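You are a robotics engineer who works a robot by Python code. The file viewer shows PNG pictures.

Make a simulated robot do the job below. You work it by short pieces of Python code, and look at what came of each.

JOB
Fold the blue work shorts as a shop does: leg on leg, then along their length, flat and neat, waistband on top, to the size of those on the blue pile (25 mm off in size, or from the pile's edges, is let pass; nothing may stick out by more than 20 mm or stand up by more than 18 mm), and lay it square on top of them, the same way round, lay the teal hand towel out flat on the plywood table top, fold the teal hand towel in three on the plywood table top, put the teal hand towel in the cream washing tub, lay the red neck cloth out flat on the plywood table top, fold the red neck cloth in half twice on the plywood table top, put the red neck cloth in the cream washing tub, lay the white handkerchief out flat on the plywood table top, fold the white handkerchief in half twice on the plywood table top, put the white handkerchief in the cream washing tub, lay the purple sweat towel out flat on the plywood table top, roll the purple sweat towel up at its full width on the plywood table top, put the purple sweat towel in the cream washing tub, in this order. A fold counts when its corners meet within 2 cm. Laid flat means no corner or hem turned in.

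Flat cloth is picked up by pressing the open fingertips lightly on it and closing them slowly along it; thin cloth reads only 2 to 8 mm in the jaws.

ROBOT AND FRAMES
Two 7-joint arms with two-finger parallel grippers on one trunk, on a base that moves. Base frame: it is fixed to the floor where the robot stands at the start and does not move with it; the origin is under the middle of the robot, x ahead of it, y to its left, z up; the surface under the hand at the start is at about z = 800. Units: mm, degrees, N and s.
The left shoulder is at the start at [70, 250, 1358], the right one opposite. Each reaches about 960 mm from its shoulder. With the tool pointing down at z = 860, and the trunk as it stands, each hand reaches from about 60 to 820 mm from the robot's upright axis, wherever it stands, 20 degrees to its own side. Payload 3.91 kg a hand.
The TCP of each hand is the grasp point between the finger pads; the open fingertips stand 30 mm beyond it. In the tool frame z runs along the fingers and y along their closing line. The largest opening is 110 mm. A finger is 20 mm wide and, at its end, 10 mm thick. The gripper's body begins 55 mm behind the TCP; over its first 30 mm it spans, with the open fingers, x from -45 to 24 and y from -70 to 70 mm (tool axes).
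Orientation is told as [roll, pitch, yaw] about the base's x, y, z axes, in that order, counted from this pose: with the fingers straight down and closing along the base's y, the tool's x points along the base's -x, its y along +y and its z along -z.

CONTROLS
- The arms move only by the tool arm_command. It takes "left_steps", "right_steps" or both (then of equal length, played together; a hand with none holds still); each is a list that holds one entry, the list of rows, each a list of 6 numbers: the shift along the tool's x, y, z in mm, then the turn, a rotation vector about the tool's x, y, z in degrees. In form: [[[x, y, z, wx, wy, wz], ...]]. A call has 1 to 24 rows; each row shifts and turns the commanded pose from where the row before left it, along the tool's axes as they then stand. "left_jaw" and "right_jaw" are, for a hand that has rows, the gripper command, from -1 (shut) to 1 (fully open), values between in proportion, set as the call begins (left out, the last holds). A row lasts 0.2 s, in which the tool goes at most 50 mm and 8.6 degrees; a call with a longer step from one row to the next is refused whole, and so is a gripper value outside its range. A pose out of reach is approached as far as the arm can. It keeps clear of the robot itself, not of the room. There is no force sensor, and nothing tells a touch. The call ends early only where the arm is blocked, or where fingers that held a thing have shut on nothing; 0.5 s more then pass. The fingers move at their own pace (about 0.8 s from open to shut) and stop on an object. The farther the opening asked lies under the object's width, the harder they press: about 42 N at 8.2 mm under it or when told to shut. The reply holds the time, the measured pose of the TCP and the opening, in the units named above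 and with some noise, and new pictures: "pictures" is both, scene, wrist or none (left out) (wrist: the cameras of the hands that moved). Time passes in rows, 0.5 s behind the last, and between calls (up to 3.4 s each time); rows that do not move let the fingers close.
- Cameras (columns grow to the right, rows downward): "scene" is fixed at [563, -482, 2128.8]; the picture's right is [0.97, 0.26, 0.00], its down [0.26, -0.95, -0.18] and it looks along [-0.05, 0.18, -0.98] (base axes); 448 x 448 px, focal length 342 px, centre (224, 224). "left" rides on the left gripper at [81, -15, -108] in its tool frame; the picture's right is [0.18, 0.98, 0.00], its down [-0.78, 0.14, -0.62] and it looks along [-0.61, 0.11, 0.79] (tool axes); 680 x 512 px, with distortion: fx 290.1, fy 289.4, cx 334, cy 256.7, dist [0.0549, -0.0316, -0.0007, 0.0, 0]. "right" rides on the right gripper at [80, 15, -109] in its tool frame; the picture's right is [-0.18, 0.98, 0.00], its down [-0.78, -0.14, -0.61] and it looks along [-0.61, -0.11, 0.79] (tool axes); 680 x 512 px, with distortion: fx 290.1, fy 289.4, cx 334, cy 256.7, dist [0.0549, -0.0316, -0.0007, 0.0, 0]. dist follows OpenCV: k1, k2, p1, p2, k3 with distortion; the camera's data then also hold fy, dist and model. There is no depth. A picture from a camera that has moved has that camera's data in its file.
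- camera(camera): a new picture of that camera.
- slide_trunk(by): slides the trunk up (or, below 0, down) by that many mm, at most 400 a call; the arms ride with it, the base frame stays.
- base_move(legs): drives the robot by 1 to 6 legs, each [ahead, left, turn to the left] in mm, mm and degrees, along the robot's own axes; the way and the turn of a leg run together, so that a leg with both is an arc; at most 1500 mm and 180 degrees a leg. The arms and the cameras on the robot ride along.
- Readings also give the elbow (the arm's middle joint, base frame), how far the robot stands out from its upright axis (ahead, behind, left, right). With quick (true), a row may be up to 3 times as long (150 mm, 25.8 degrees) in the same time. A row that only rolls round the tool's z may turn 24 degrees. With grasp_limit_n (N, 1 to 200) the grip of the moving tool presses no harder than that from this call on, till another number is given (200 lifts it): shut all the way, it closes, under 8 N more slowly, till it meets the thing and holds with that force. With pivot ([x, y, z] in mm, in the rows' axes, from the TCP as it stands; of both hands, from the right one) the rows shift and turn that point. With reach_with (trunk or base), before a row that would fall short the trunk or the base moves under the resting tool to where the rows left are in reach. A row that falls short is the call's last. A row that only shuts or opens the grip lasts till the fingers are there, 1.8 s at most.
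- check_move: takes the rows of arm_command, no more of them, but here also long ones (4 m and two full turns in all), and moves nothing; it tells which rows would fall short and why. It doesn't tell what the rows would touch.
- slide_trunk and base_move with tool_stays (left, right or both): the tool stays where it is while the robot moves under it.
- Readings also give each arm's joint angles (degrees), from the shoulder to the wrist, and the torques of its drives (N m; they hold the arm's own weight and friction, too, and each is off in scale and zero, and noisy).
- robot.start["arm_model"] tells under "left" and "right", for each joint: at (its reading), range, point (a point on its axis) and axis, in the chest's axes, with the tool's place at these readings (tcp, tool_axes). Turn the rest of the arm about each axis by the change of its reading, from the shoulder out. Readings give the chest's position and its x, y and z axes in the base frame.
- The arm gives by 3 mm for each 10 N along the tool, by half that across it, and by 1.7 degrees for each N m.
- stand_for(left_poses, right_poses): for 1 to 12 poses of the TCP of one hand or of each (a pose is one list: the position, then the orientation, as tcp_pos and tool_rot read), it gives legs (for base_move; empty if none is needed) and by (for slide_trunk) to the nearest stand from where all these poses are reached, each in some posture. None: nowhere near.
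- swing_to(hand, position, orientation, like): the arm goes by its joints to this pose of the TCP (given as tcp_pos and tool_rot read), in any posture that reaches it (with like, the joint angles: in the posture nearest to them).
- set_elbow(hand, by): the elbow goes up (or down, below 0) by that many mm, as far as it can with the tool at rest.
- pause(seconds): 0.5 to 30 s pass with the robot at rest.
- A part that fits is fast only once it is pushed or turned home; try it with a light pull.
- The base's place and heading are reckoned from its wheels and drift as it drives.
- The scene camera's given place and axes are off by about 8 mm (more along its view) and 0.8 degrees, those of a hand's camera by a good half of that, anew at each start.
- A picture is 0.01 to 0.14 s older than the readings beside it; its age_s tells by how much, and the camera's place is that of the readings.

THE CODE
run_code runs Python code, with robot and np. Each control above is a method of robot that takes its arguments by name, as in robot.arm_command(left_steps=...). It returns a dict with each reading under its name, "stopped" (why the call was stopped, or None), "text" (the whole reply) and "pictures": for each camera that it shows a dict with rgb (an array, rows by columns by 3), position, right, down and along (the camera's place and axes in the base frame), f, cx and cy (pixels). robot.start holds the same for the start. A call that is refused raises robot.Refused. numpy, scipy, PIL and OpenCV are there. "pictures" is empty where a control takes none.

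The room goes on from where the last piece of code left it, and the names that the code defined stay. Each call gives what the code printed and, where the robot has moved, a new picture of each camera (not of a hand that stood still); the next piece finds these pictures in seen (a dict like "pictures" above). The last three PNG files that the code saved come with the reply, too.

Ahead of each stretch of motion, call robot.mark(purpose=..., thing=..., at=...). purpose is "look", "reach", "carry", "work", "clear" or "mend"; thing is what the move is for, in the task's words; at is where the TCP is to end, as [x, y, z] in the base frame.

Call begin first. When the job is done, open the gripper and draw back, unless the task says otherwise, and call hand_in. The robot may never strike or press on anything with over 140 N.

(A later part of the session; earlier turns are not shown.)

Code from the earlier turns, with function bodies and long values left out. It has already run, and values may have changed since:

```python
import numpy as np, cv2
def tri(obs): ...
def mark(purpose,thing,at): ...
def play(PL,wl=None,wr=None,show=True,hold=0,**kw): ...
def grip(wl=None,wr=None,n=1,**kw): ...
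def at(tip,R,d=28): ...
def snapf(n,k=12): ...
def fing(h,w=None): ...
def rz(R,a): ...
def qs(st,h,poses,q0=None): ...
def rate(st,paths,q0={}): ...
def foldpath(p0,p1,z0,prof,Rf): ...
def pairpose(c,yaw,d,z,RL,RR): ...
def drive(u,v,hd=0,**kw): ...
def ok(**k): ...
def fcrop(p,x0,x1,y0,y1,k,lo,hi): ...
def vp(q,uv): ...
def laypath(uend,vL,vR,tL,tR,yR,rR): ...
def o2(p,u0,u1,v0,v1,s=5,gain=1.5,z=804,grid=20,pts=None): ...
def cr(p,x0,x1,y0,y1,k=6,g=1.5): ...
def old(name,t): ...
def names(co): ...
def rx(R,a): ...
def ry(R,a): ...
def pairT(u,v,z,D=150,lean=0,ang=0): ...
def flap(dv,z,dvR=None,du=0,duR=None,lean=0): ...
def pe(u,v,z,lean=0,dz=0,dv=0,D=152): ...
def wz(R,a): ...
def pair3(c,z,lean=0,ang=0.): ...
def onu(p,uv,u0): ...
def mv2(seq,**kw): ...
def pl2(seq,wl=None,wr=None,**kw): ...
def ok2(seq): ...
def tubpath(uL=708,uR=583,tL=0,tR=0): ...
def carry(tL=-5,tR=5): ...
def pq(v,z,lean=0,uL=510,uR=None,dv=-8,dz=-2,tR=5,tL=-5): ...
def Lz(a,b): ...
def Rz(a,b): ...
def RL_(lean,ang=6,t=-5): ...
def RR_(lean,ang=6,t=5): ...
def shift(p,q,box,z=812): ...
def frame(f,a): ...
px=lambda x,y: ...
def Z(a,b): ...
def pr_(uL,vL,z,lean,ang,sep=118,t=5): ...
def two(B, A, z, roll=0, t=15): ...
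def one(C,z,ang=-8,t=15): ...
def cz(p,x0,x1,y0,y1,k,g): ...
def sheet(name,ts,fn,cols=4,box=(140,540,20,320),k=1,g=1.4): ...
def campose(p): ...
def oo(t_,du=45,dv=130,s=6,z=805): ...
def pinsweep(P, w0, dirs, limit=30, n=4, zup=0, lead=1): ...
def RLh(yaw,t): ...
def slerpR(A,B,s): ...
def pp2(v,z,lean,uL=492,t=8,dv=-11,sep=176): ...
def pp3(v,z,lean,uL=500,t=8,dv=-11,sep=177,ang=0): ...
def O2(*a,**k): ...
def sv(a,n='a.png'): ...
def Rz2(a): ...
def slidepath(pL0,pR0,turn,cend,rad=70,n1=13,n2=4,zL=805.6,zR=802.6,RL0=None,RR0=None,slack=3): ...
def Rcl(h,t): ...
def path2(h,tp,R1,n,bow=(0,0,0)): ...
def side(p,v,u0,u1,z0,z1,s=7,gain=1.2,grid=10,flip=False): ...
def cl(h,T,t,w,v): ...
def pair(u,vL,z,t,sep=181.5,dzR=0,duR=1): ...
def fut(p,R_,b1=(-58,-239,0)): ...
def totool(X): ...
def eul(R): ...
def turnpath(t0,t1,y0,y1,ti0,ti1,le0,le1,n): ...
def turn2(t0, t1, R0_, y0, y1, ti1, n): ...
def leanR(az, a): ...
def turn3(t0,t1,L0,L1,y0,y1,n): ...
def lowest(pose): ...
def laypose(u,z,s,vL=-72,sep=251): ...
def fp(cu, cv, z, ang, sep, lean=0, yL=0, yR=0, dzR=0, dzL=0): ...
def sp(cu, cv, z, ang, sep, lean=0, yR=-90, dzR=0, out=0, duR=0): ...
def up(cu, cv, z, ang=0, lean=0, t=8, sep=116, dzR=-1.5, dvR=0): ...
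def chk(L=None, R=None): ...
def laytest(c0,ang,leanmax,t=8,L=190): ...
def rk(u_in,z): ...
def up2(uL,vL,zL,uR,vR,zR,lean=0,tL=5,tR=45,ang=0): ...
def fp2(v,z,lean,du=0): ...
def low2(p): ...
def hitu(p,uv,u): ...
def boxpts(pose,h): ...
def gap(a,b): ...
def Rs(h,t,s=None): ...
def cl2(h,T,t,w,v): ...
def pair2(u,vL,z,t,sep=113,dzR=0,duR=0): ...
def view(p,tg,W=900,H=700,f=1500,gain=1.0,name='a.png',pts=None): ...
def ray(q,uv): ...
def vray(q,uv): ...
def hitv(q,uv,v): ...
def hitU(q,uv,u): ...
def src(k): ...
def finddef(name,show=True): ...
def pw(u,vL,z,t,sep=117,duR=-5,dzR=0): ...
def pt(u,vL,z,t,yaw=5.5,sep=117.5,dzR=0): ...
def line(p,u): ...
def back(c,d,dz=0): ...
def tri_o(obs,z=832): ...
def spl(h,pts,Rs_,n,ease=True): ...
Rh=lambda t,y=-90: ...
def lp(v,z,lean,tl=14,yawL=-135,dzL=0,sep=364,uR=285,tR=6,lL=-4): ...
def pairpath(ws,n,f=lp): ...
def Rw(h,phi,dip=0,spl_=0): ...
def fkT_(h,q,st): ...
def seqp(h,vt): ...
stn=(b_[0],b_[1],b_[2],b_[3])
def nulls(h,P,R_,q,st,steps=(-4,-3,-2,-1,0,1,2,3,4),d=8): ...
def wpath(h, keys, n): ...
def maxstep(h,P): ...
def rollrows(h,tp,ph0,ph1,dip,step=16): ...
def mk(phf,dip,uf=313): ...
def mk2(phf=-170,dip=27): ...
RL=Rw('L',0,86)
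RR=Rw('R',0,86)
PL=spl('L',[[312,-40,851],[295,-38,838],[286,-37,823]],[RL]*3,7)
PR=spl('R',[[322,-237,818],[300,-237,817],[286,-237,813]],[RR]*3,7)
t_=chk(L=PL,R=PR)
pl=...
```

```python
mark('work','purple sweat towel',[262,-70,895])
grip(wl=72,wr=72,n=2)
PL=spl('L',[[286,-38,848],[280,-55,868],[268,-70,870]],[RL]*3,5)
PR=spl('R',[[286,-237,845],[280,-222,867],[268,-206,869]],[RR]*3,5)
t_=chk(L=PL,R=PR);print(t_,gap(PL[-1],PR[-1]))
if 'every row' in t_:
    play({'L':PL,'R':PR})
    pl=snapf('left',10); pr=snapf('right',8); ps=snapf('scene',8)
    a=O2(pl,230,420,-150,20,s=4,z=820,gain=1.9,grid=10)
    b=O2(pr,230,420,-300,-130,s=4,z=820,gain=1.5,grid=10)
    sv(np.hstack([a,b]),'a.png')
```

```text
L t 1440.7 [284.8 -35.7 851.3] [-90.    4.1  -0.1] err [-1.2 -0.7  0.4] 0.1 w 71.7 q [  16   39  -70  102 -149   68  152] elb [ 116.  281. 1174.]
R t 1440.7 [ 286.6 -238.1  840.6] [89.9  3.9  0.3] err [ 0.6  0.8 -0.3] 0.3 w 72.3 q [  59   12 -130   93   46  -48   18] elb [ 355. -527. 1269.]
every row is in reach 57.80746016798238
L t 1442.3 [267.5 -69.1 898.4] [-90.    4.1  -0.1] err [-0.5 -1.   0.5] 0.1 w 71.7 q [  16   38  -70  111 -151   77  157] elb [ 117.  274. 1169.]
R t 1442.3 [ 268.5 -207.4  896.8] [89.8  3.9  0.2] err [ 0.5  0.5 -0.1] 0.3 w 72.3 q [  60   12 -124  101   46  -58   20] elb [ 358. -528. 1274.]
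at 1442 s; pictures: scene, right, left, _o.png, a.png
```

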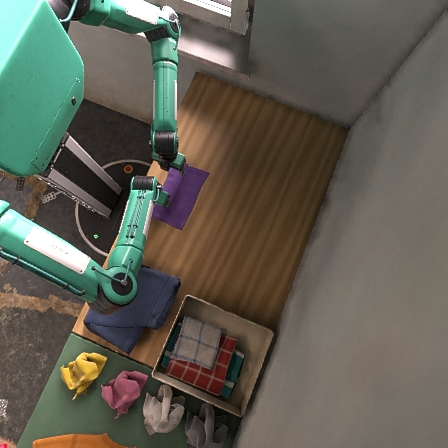

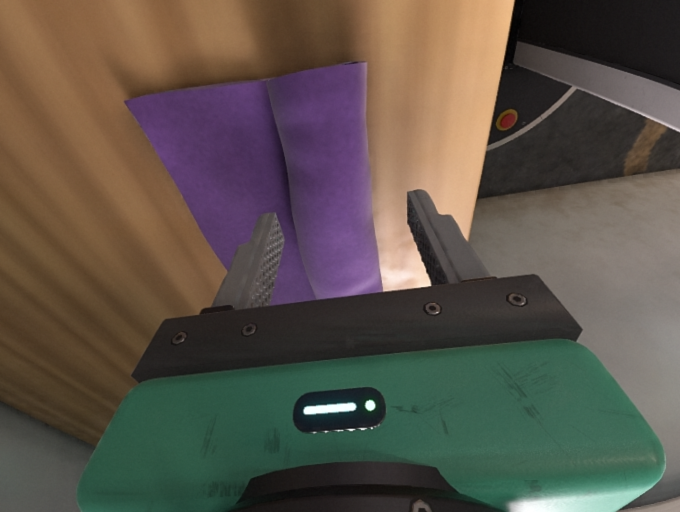

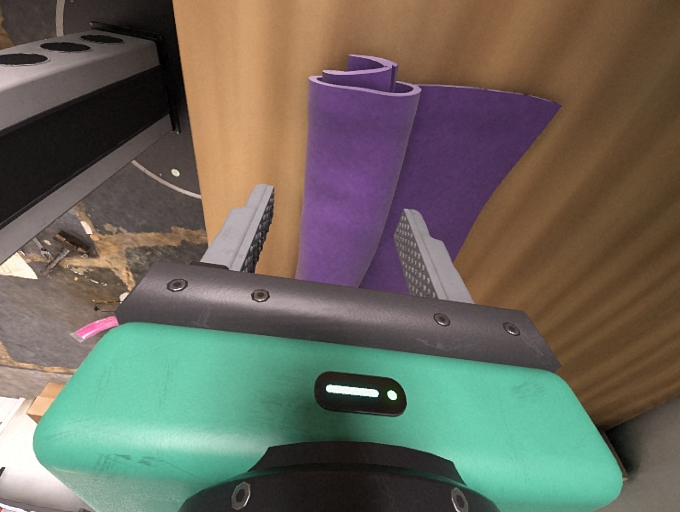

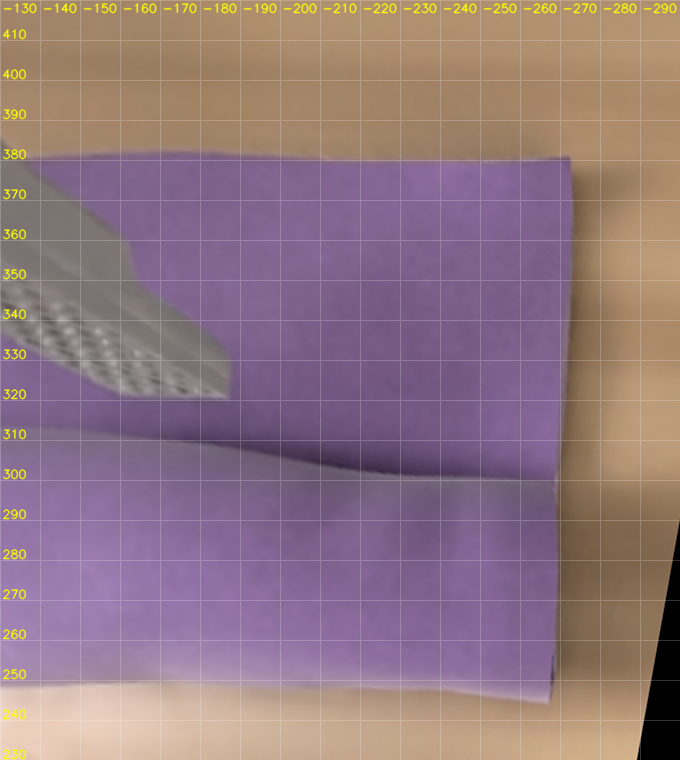

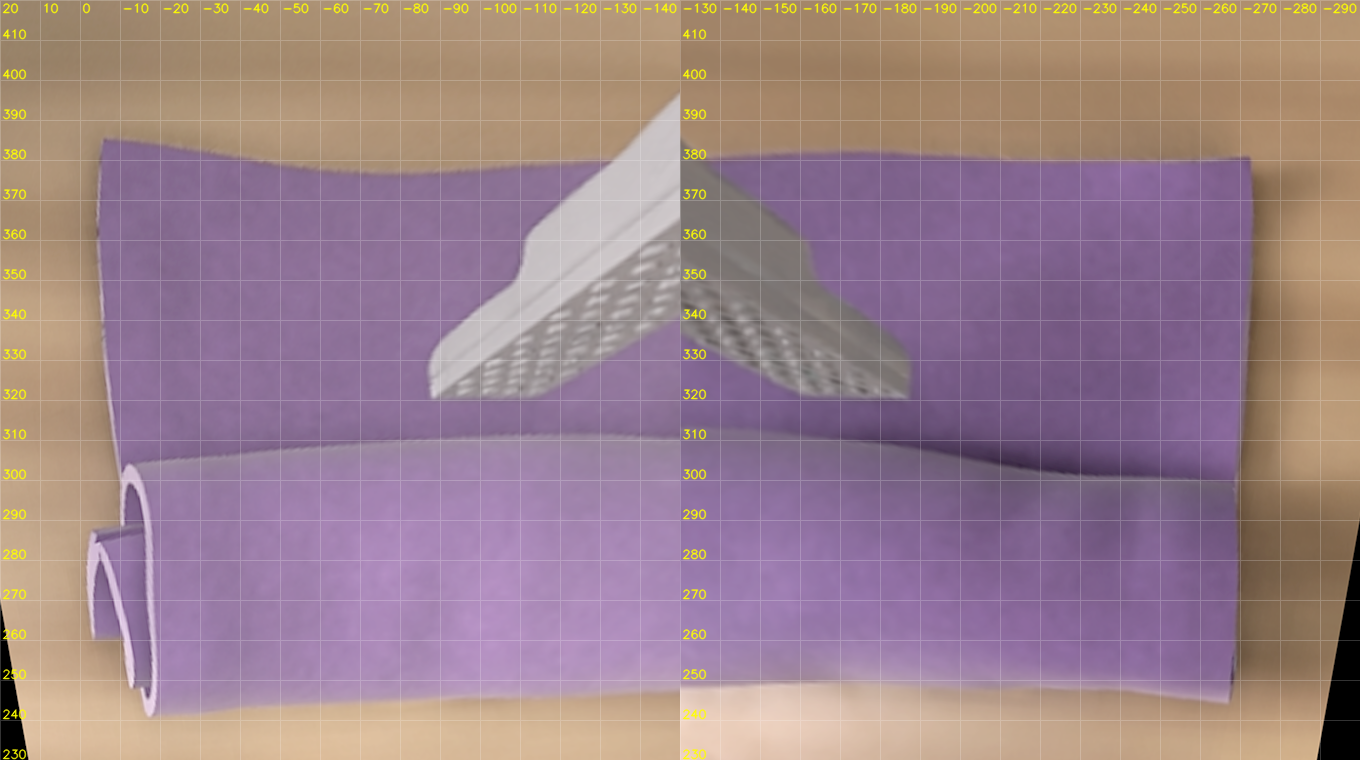

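```python
mark('work','purple sweat towel',[364,-68,865])
PL=spl('L',[[256,-70,866],[253,-70,850],[254,-70,837]],[RL]*3,6)
PR=spl('R',[[256,-206,865],[253,-206,848],[254,-206,835]],[RR]*3,6)
SL=[at([254+9*i,-70,837],RL) for i in range(1,6)]; SR=[at([254+9*i,-206,835],RR) for i in range(1,6)]
t_=chk(L=PL+SL,R=PR+SR);print(t_)
if 'every row' in t_:
    play({'L':PL,'R':PR},36,36)
    pl0=snapf('left',6); pr0=snapf('right',6)
    play({'L':SL,'R':SR})
    pl=snapf('left',6); pr=snapf('right',6)
    a=np.hstack([O2(pl0,220,400,-120,20,s=3,z=820,gain=1.9,grid=10),O2(pr0,220,400,-290,-150,s=3,z=820,gain=1.5,grid=10)])
    b=np.hstack([O2(pl,220,400,-120,20,s=3,z=820,gain=1.9,grid=10),O2(pr,220,400,-290,-150,s=3,z=820,gain=1.5,grid=10)])
    sv(np.hstack([a,b]),'a.png')
```

```text
every row is in reach
L t 1444.1 [253.  -68.9 865.1] [-90.    4.1  -0.1] err [-1.  -0.8  0.2] 0.1 w 35.5 q [  14   37  -72  107 -153   72  157] elb [ 109.  269. 1162.]
R t 1444.1 [ 254.4 -207.   863.2] [89.9  4.  -0.2] err [0.4 1.  0.3] 0.2 w 48.3 q [  56   11 -126   97   43  -56   21] elb [ 346. -519. 1252.]
L t 1446.2 [298.6 -68.9 865.3] [-90.    4.1  -0.1] err [-0.4 -0.9  0.4] 0.1 w 35.5 q [  17   35  -70  102 -149   73  153] elb [ 131.  258. 1161.]
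R t 1446.2 [ 299.  -207.2  863.2] [89.9  3.8  0.2] err [0.  0.7 0.3] 0.3 w 36.2 q [  59   11 -125   93   49  -53   15] elb [ 357. -518. 1267.]
at 1446 s; pictures: scene, right, left, _o.png, a.png
```

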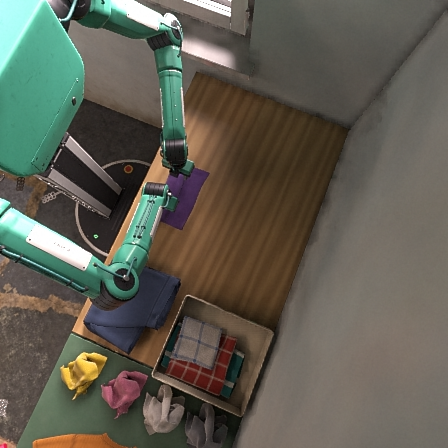

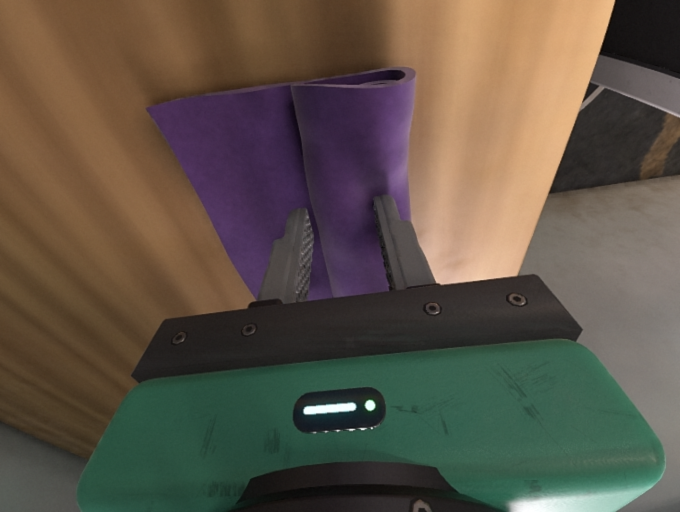

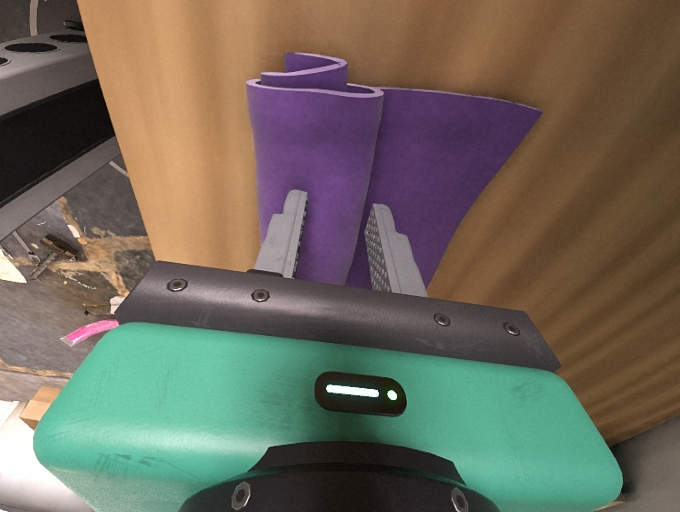

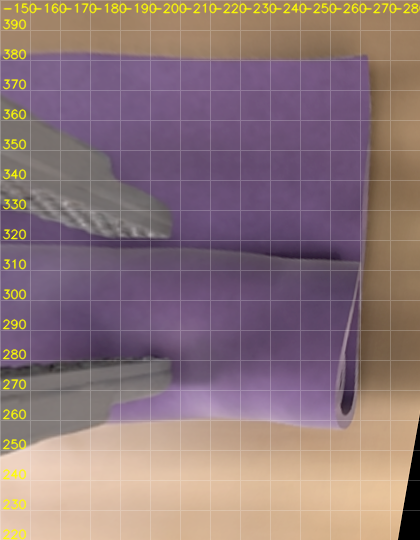

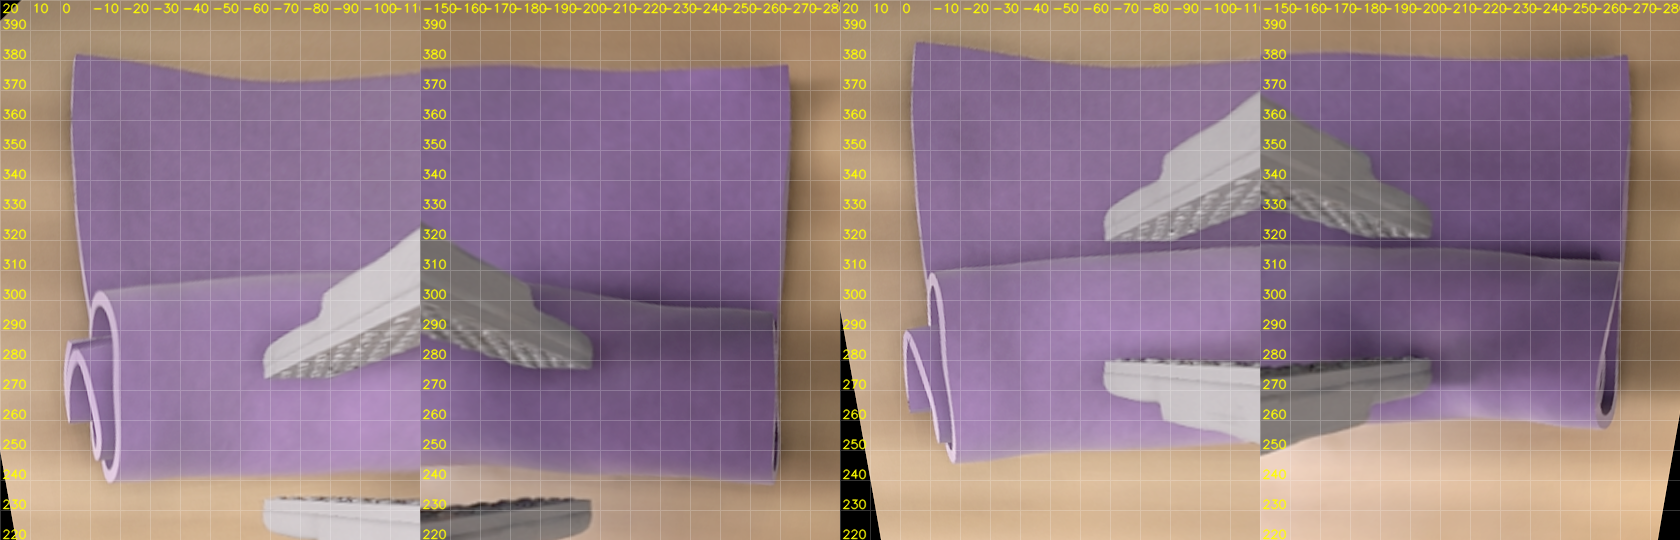

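```python
SL=[at([300,-70,831],RL)]+[at([300+9*i,-70,830.5],RL) for i in range(1,6)]
SR=[at([300,-206,833],RR)]+[at([300+7.5*i,-206,833],RR) for i in range(1,6)]
t_=chk(L=SL,R=SR);print(t_)
if 'every row' in t_:
    play({'L':SL,'R':SR})
    pl=snapf('left',6); pr=snapf('right',6)
    b=np.hstack([O2(pl,230,410,-120,20,s=4,z=820,gain=1.9,grid=10),O2(pr,230,410,-290,-150,s=4,z=820,gain=1.5,grid=10)])
    sv(b,'a.png')
```

```text
every row is in reach
L t 1447.9 [344.2 -68.9 858.5] [-90.    4.1  -0.2] err [-0.8 -0.8  0.1] 0.2 w 35.5 q [  21   33  -69   96 -145   71  149] elb [ 155.  244. 1162.]
R t 1447.9 [ 337.9 -207.   860.8] [89.9  3.8  0.1] err [ 0.4  1.  -0.1] 0.2 w 36.2 q [  60   11 -124   88   54  -51    9] elb [ 361. -515. 1275.]
at 1448 s; pictures: scene, right, left, _o.png, a.png
```

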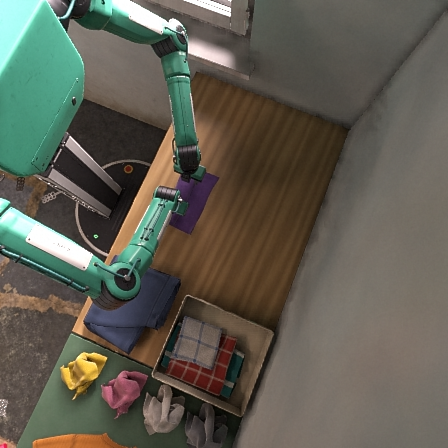

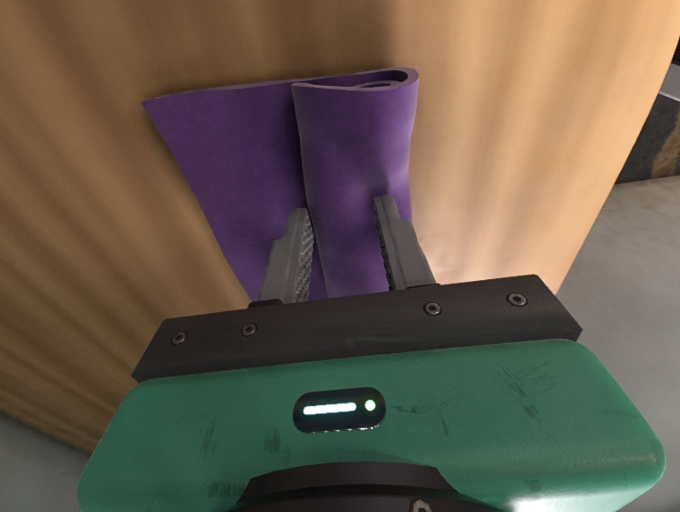

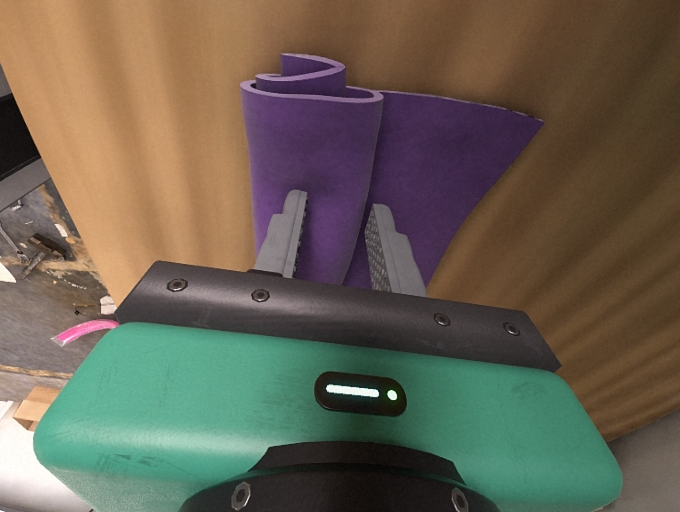

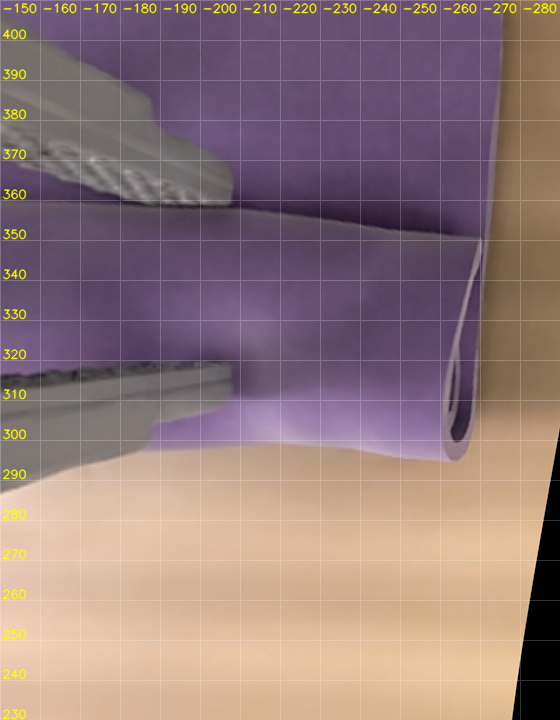

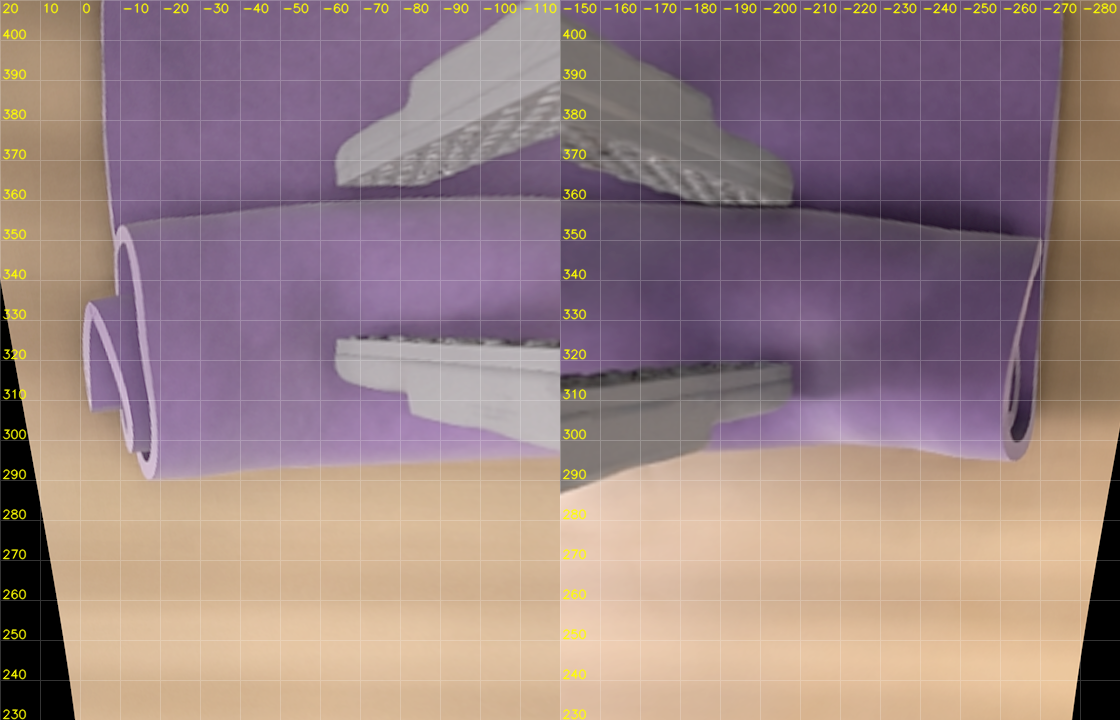

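```python
A1L=wpath('L',[(345,-70,830.5,0,86),(340,-68,866,0,74),(331,-64,880,0,52),(326,-62,880,0,31)],8)
A1R=wpath('R',[(337.5,-206,833,0,86),(335,-208,866,0,74),(329,-212,880,0,52),(326,-215,880,0,31)],8)
A2L=rollrows('L',[326,-62,880],0,156,31,22.5);A2R=rollrows('R',[326,-215,880],0,156,31,22.5)
A3L=wpath('L',[(326,-62,880,156,31),(325,-50,876,168,30),(324,-38,868,180,30)],3)
A3R=wpath('R',[(326,-215,880,156,31),(326,-225,876,168,30),(326,-237,867,180,30)],3)
TL=[at([324,-38,820],Rw('L',180,30)),at([360,-38,922],Rw('L',150,0)),at([360,-38,922],Rw('L',90,0)),at([360,-38,922],Rw('L',30,0)),at([360,-38,922],Rw('L',-10,0)),at([330,-38,848],Rw('L',-25,26))]
TR=[at([326,-237,818],Rw('R',180,30)),at([360,-237,922],Rw('R',150,0)),at([360,-237,922],Rw('R',90,0)),at([360,-237,922],Rw('R',30,0)),at([360,-237,922],Rw('R',-10,0)),at([330,-237,848],Rw('R',-25,26))]
PL=A1L+A2L+A3L;PR=A1R+A2R+A3R
print(len(PL),maxstep('L',A1L),maxstep('R',A1R))
print(chk(L=PL+TL,R=PR+TR))
for h,P in (('L',PL+TL),('R',PR+TR)):
    o=qs(stn,h,P);print(h,[int(x[3][3][1]) for x in o]);print('  ',o[7][0].round(),o[17][0].round(),o[-1][0].round());print('  ',[round(low2(p)) for p in P])
print(min(gap(a,b) for a,b in zip(PL,PR)))
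```

```text
18 [16.3  9. ] [14.9  9. ]
every row is in reach
L [252, 262, 272, 285, 298, 306, 307, 301, 299, 298, 296, 295, 294, 293, 292, 294, 295, 294, 266, 254, 275, 290, 296, 320]
   [  4.  42. -46.  88. -73.  47.  80.] [   0.   41.  -40.   85.  -72.   52. -105.] [ 24.  47. -81.  77. -30.  41.  74.]
   [926, 936, 940, 939, 923, 903, 881, 860, 870, 866, 859, 862, 853, 853, 863, 865, 868, 871, 823, 847, 850, 838, 819, 815]
R [-563, -593, -617, -641, -661, -672, -677, -670, -661, -654, -647, -643, -645, -646, -646, -639, -636, -632, -593, -457, -458, -492, -514, -555]
   [ 17.  35. -69.  89. 101. -31. -86.] [   2.   28.  -44.   87.   90.  -47. -172.] [ -4.  15. -25.  79.  84. -62. -76.]
   [927, 936, 940, 939, 923, 903, 881, 860, 860, 866, 859, 862, 853, 853, 863, 865, 868, 870, 821, 847, 850, 823, 824, 827]
69.72265925461573
at 1448 s; pictures: scene
```

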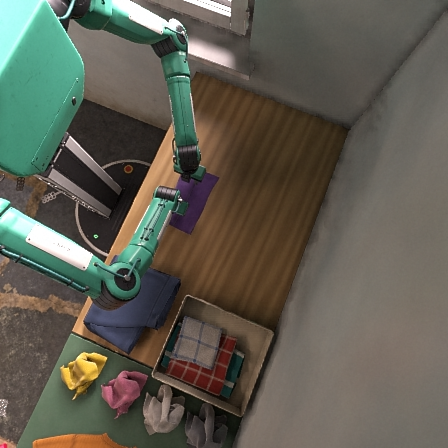

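```python
mark('reach','purple sweat towel',[324,-14,882])
A1L=wpath('L',[(345,-70,830.5,0,86),(340,-68,866,0,71),(331,-64,880,0,51),(326,-62,880,0,31)],8)
A1R=wpath('R',[(337.5,-206,833,0,86),(335,-208,866,0,71),(329,-212,880,0,51),(326,-215,880,0,31)],8)
print(maxstep('L',A1L),maxstep('R',A1R))
t_=chk(L=A1L+A2L+A3L+TL,R=A1R+A2R+A3R+TR);print(t_)
if 'every row' in t_:
    play({'L':A1L+A2L[:4],'R':A1R+A2R[:4]})
    t_=chk(L=A2L[4:]+A3L+TL,R=A2R[4:]+A3R+TR);print(t_)
    if 'every row' in t_:
        play({'L':A2L[4:]+A3L,'R':A2R[4:]+A3R},80,78)
    pl=snapf('left',8); pr=snapf('right',8)
    b=np.hstack([O2(pl,260,450,-130,20,s=4,z=818,gain=1.9,grid=10),O2(pr,260,450,-300,-150,s=4,z=818,gain=1.5,grid=10)])
    sv(b,'a.png')
```

```text
[16.3  7.8] [15.   7.8]
every row is in reach
L t 1450.8 [325.3 -39.  894.4] [-177.9    1.9   59. ] err [-0.7 -1.  -0. ] 0.3 w 35.5 q [  2  41 -43  89 -76  49  -8] elb [  47.  296. 1171.]
R t 1450.8 [ 326.5 -238.3  894.1] [178.4   1.6 -59.1] err [ 0.5  0.7 -0.3] 0.2 w 36.2 q [  47   34 -113   89    3   12  -54] elb [ 269. -669. 1244.]
every row is in reach
L t 1452.6 [323.3 -15.  882.1] [ 90.  -59.9  -0.1] err [-0.7 -1.3  0.1] 0.1 w 80.0 q [  -2   38  -35   85  -76   55 -104] elb [  26.  282. 1160.]
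R t 1452.6 [ 326.2 -261.3  880.2] [-89.8 -60.1   0. ] err [ 0.2 -0.  -0.8] 0.2 w 77.8 q [  34   38  -96   86  -35   19 -117] elb [ 207. -689. 1210.]
at 1453 s; pictures: scene, right, left, _o.png, a.png
```

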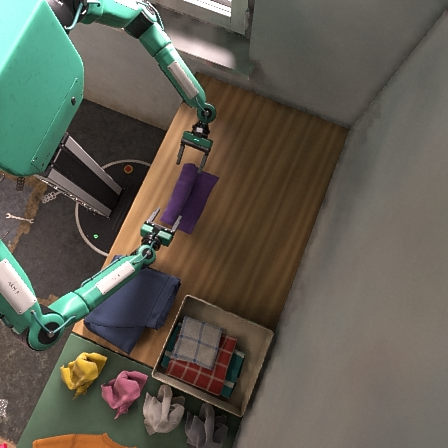

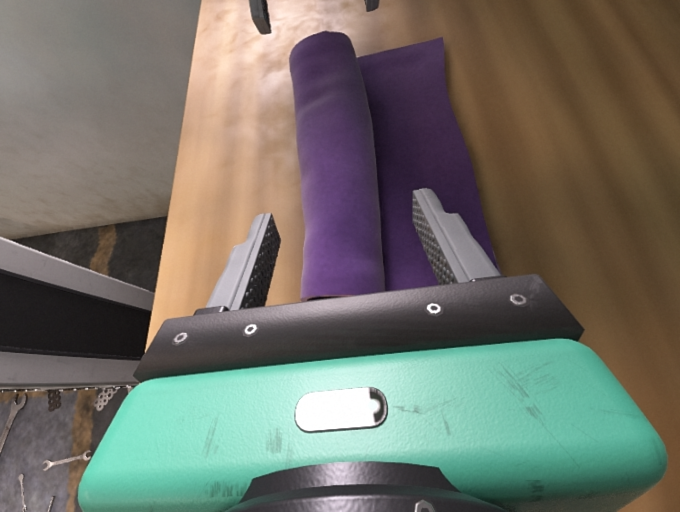

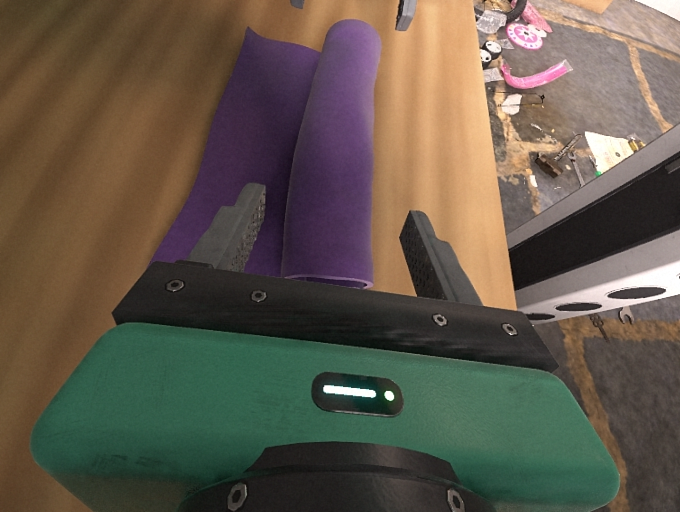

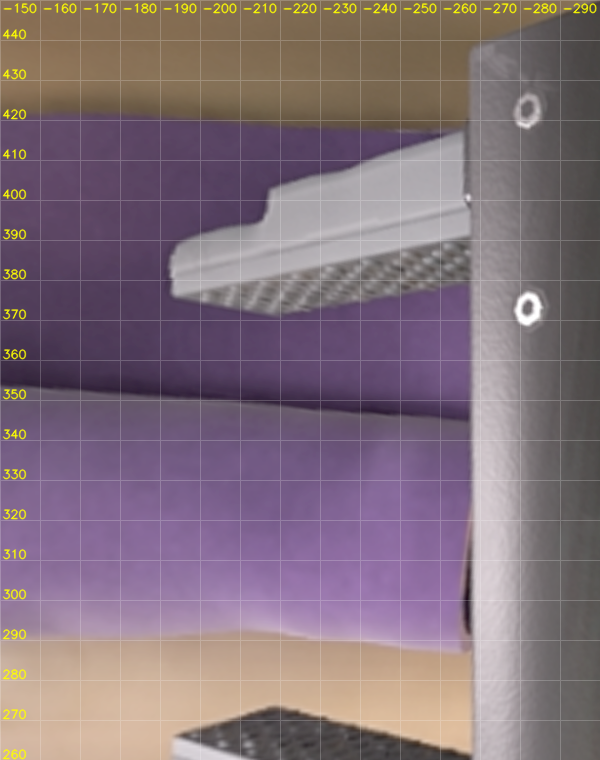

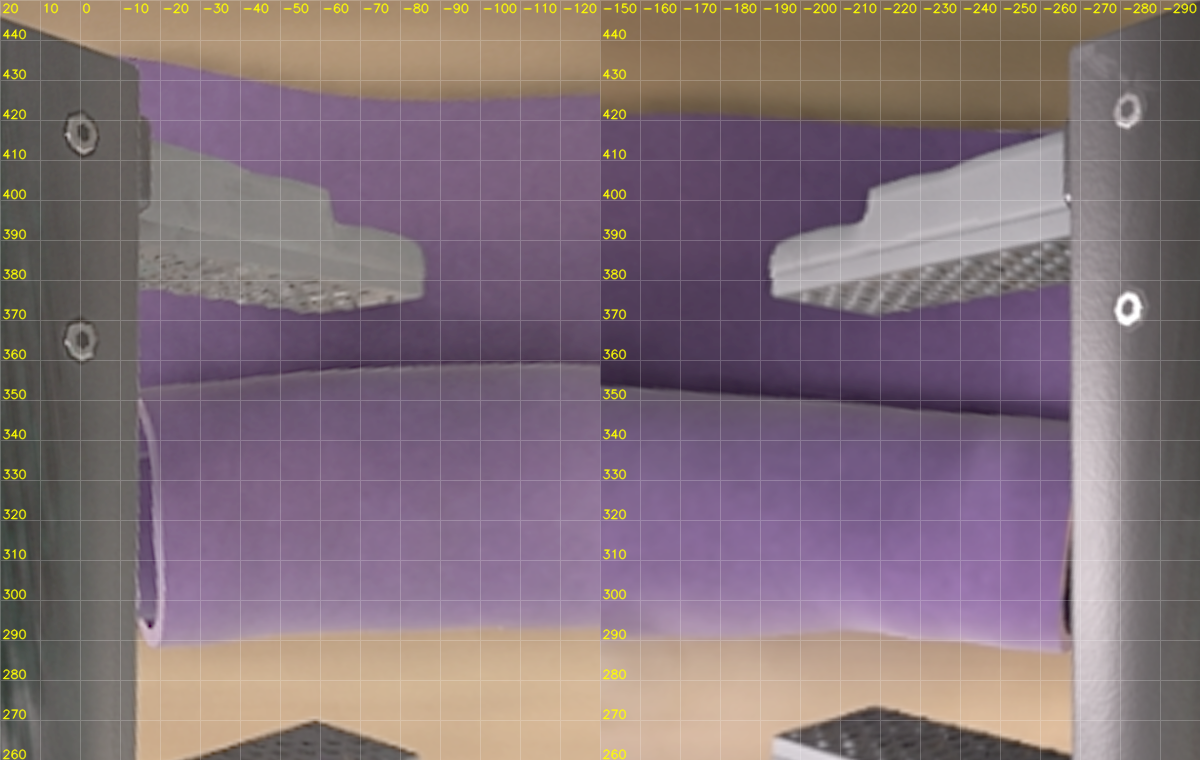

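```python
PL=path2('L',[323.5,-47,820],Rw('L',180,30),4);PR=path2('R',[319.5,-236,818],Rw('R',180,30),4)
t_=chk(L=PL,R=PR);print(t_)
if 'every row' in t_:
    play({'L':PL,'R':PR})
    grip(wl=0,wr=0,n=1,grasp_limit_n=20)
    pl=snapf('left',8); pr=snapf('right',8); ps=snapf('scene',8)
    o=O2(ps,260,480,-340,60,s=2,z=825,gain=1.4,grid=20)
    sv(np.hstack([cr(pl,260,420,130,310,4,1.9),cr(pr,260,420,130,310,4,1.3)]),'a.png')
```

```text
every row is in reach
L t 1454.3 [322.8 -23.  834.1] [ 90.  -59.9   0. ] err [-0.7 -0.2  0.1] 0.1 w 80.0 q [   0   33  -36   75  -76   56 -110] elb [  37.  252. 1140.]
R t 1454.3 [ 319.4 -260.   831.6] [-89.9 -60.1  -0. ] err [-0.1  0.2 -0.4] 0.1 w 77.8 q [  28   34  -90   77  -35   24 -123] elb [ 185. -664. 1178.]
L t 1458.8 [323.3 -22.8 834.8] [ 90.2 -60.1   0. ] err [-0.2 -0.   0.8] 0.2 w 14.7 q [  -1   33  -35   76  -76   57 -110] elb [  34.  249. 1139.]
R t 1458.8 [ 319.3 -259.8  832. ] [-90.1 -60.1  -0.1] err [-0.2  0.4 -0. ] 0.2 w 14.1 q [  28   34  -90   77  -35   24 -122] elb [ 185. -664. 1178.]
at 1459 s; pictures: scene, right, left, _o.png, a.png
```

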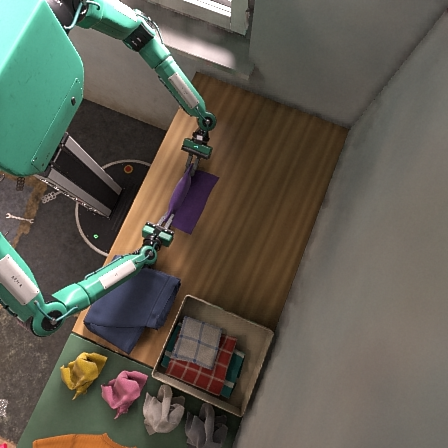

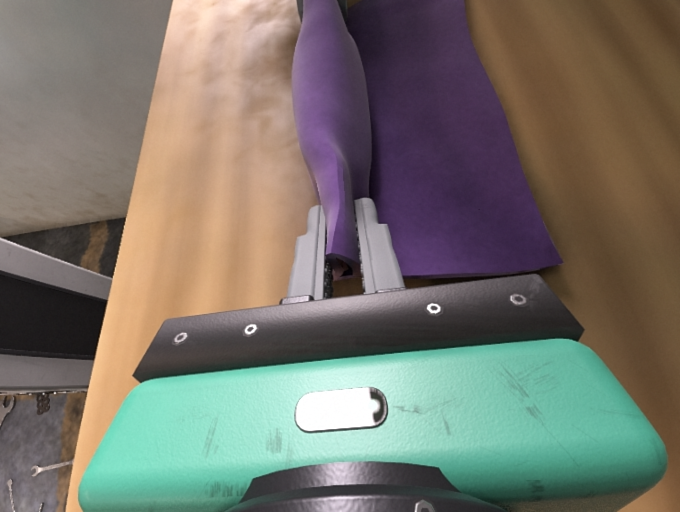

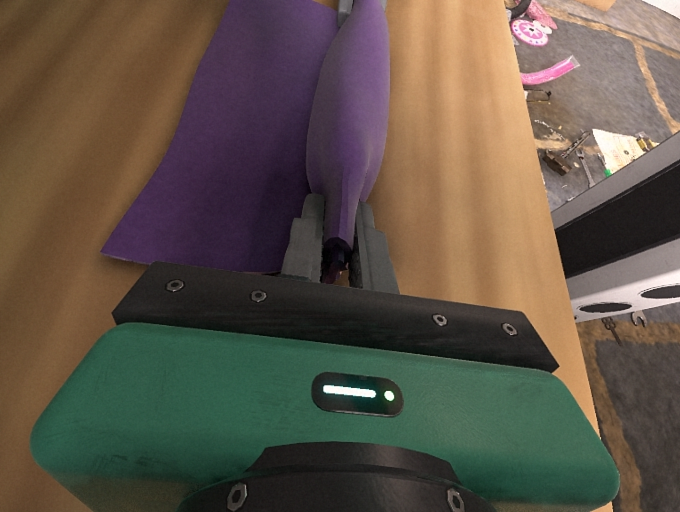

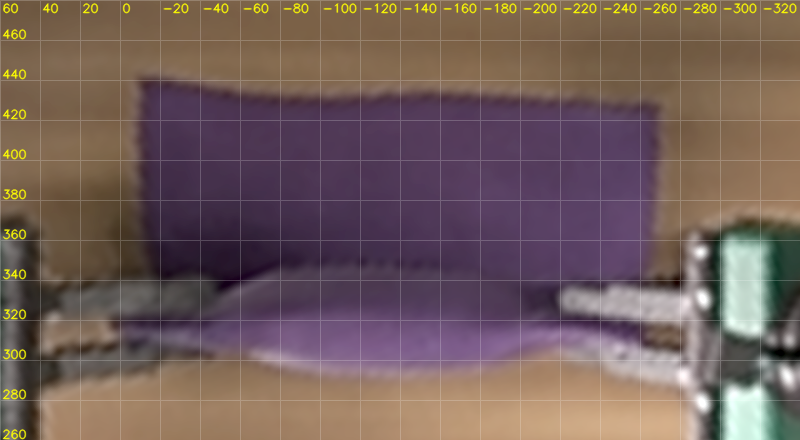

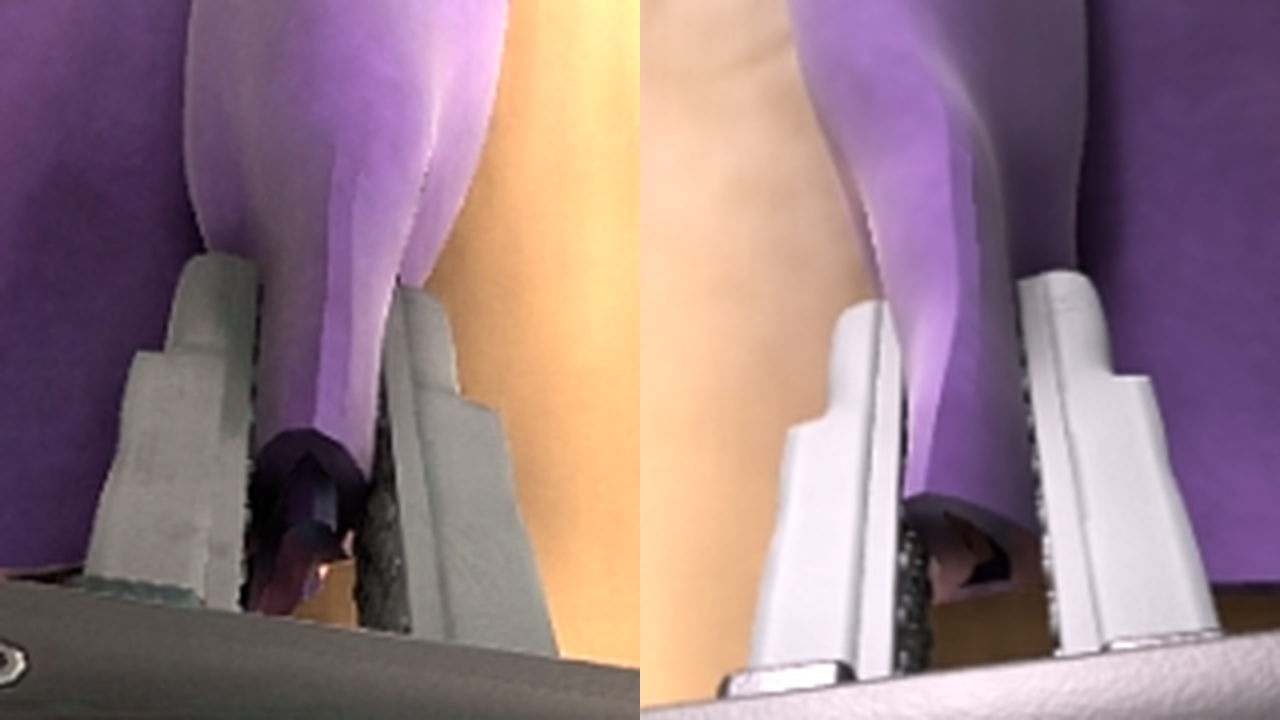

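```python
mark('work','purple sweat towel',[385,-20,922])
B1L=wpath('L',[(323.5,-47,820,180,30),(336,-47,848,178,25),(360,-47.7,890,166,12),(385,-48.5,922,150,0)],8)
B1R=wpath('R',[(319.5,-236,818,180,30),(333,-236,846,178,25),(357,-235.3,889,166,12),(382,-234.5,921,150,0)],8)
tL=[385,-48.5,922];tR=[382,-234.5,921]
B2L=rollrows('L',tL,150,0,0,16);B2R=rollrows('R',tR,150,0,0,16)
print(maxstep('L',B1L),[round(low2(p)) for p in B1R+B2R])
t_=chk(L=B1L+B2L,R=B1R+B2R);print(t_)
if 'every row' in t_ and maxstep('L',B1L)[1]<8.55:
    play({'L':B1L+B2L,'R':B1R+B2R})
    pl=snapf('left',6); pr=snapf('right',6); ps=snapf('scene',8)
    o=O2(ps,280,500,-340,60,s=2,z=920,gain=1.4,grid=20)
    sv(np.hstack([cr(pl,190,490,0,310,2,1.9),cr(pr,190,490,0,310,2,1.5)]),'a.png')
```

```text
[17.1  7.8] [827, 834, 840, 844, 847, 847, 848, 846, 838, 836, 840, 849, 841, 839, 832, 822, 818, 819]
every row is in reach
L t 1463.0 [385.4 -21.5 922.6] [-90.1  90.1  -0.2] err [ 0.4 -1.   0.6] 0.2 w 12.5 q [ 16  37 -56  64 -28  71  48] elb [ 125.  271. 1169.]
R t 1463.0 [ 382.5 -261.3  921. ] [90.  90.1 -0.2] err [ 0.5  1.2 -0. ] 0.2 w 12.8 q [  43   30 -110   68   21   56   20] elb [ 262. -642. 1217.]
at 1464 s; pictures: scene, right, left, _o.png, a.png
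```

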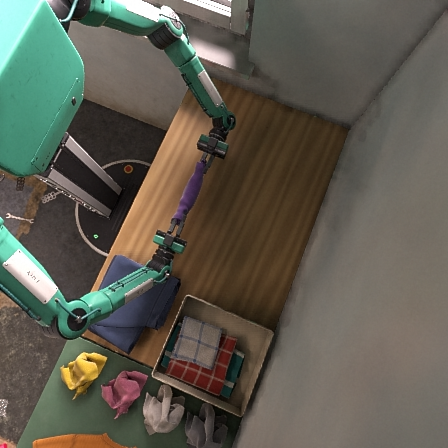

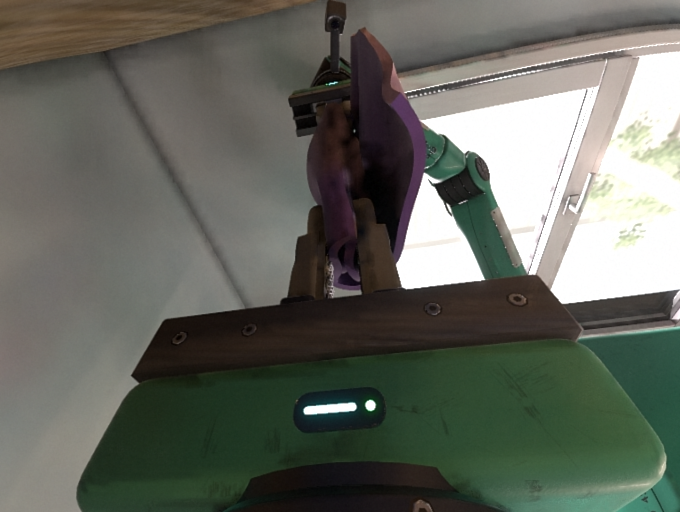

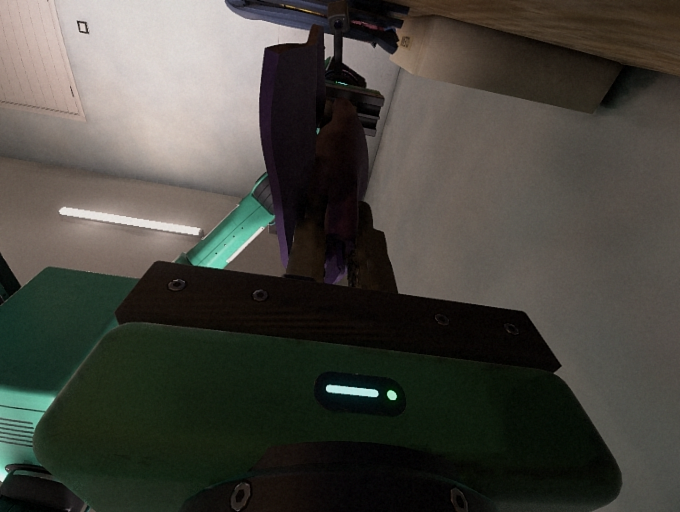

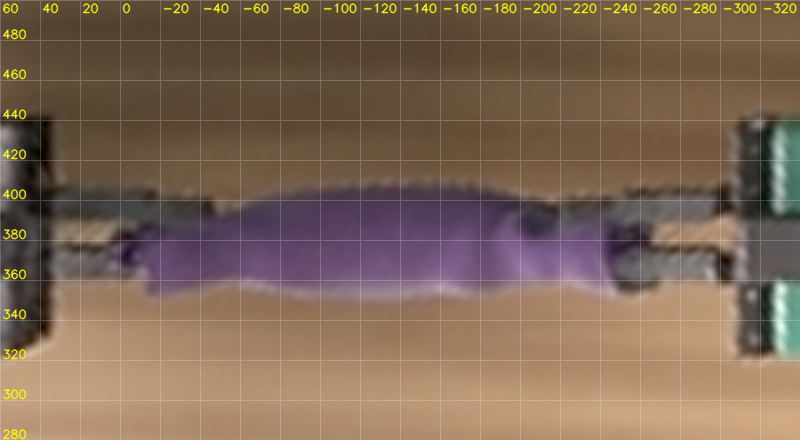

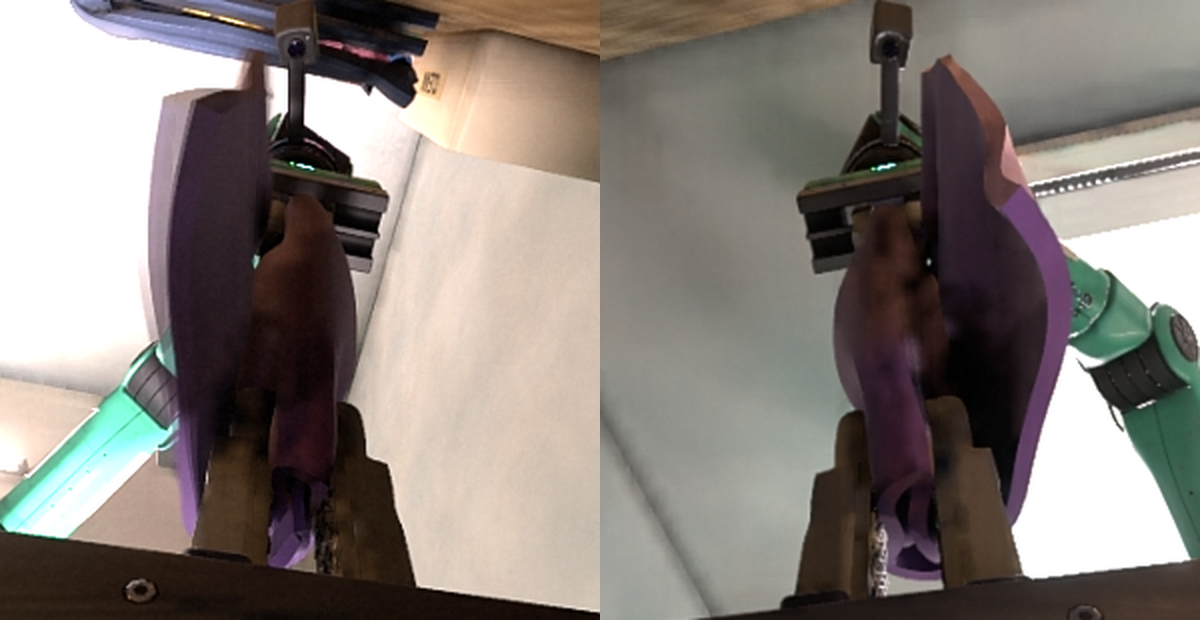

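```python
print(finddef('tri'),finddef('hitv'))
print('left corner',tri([(pl,(276,47)),(pr,(361,29))]))
print('right corner',tri([(pl,(318,26)),(pr,(386,101))]))
print('blade L',hitv(pr,(343,103),-20),'blade R',hitv(pl,(340,99),-262))
a=side(pr,-20,320,450,800,950,s=5,gain=2.0);b=side(pl,-262,320,450,800,950,s=5,gain=2.2)
sv(np.hstack([a,b]),'a.png')
```

```text
[('code2', "def tri(obs):\n    A=np.zeros((3,3));b=np.zeros(3);L=[]\n    for p,uv in obs:\n        d=ray(p,uv);o=np.asarray(p['position'],float);M=np.eye(3)-np.outer(d,d);A+=M;b+=M@o;L.append((M,o))\n    X=np.linalg.solve(A,b); return X,[round(float(np.linalg.norm(M@(X-o))),1) for M,o in L]\n")] [('code157', "def hitv(p,uv,v):\n    d=ray(p,uv);o=np.asarray(p['position']);return o+d*(v-o[1])/d[1]\n"), ('code560', 'def hitv(q,uv,v):\n    o,d=vray(q,uv);return (o+d*(v-o[1])/d[1]).round(1)\n')]
left corner (array([350. , -24.4, 848. ]), [3.4, 3.4])
right corner (array([ 356.4, -289.4,  850.6]), [6.8, 6.8])
blade L [374.6 -20.  903.1] blade R [ 384.3 -262.   901.8]
at 1464 s; pictures: a.png
```

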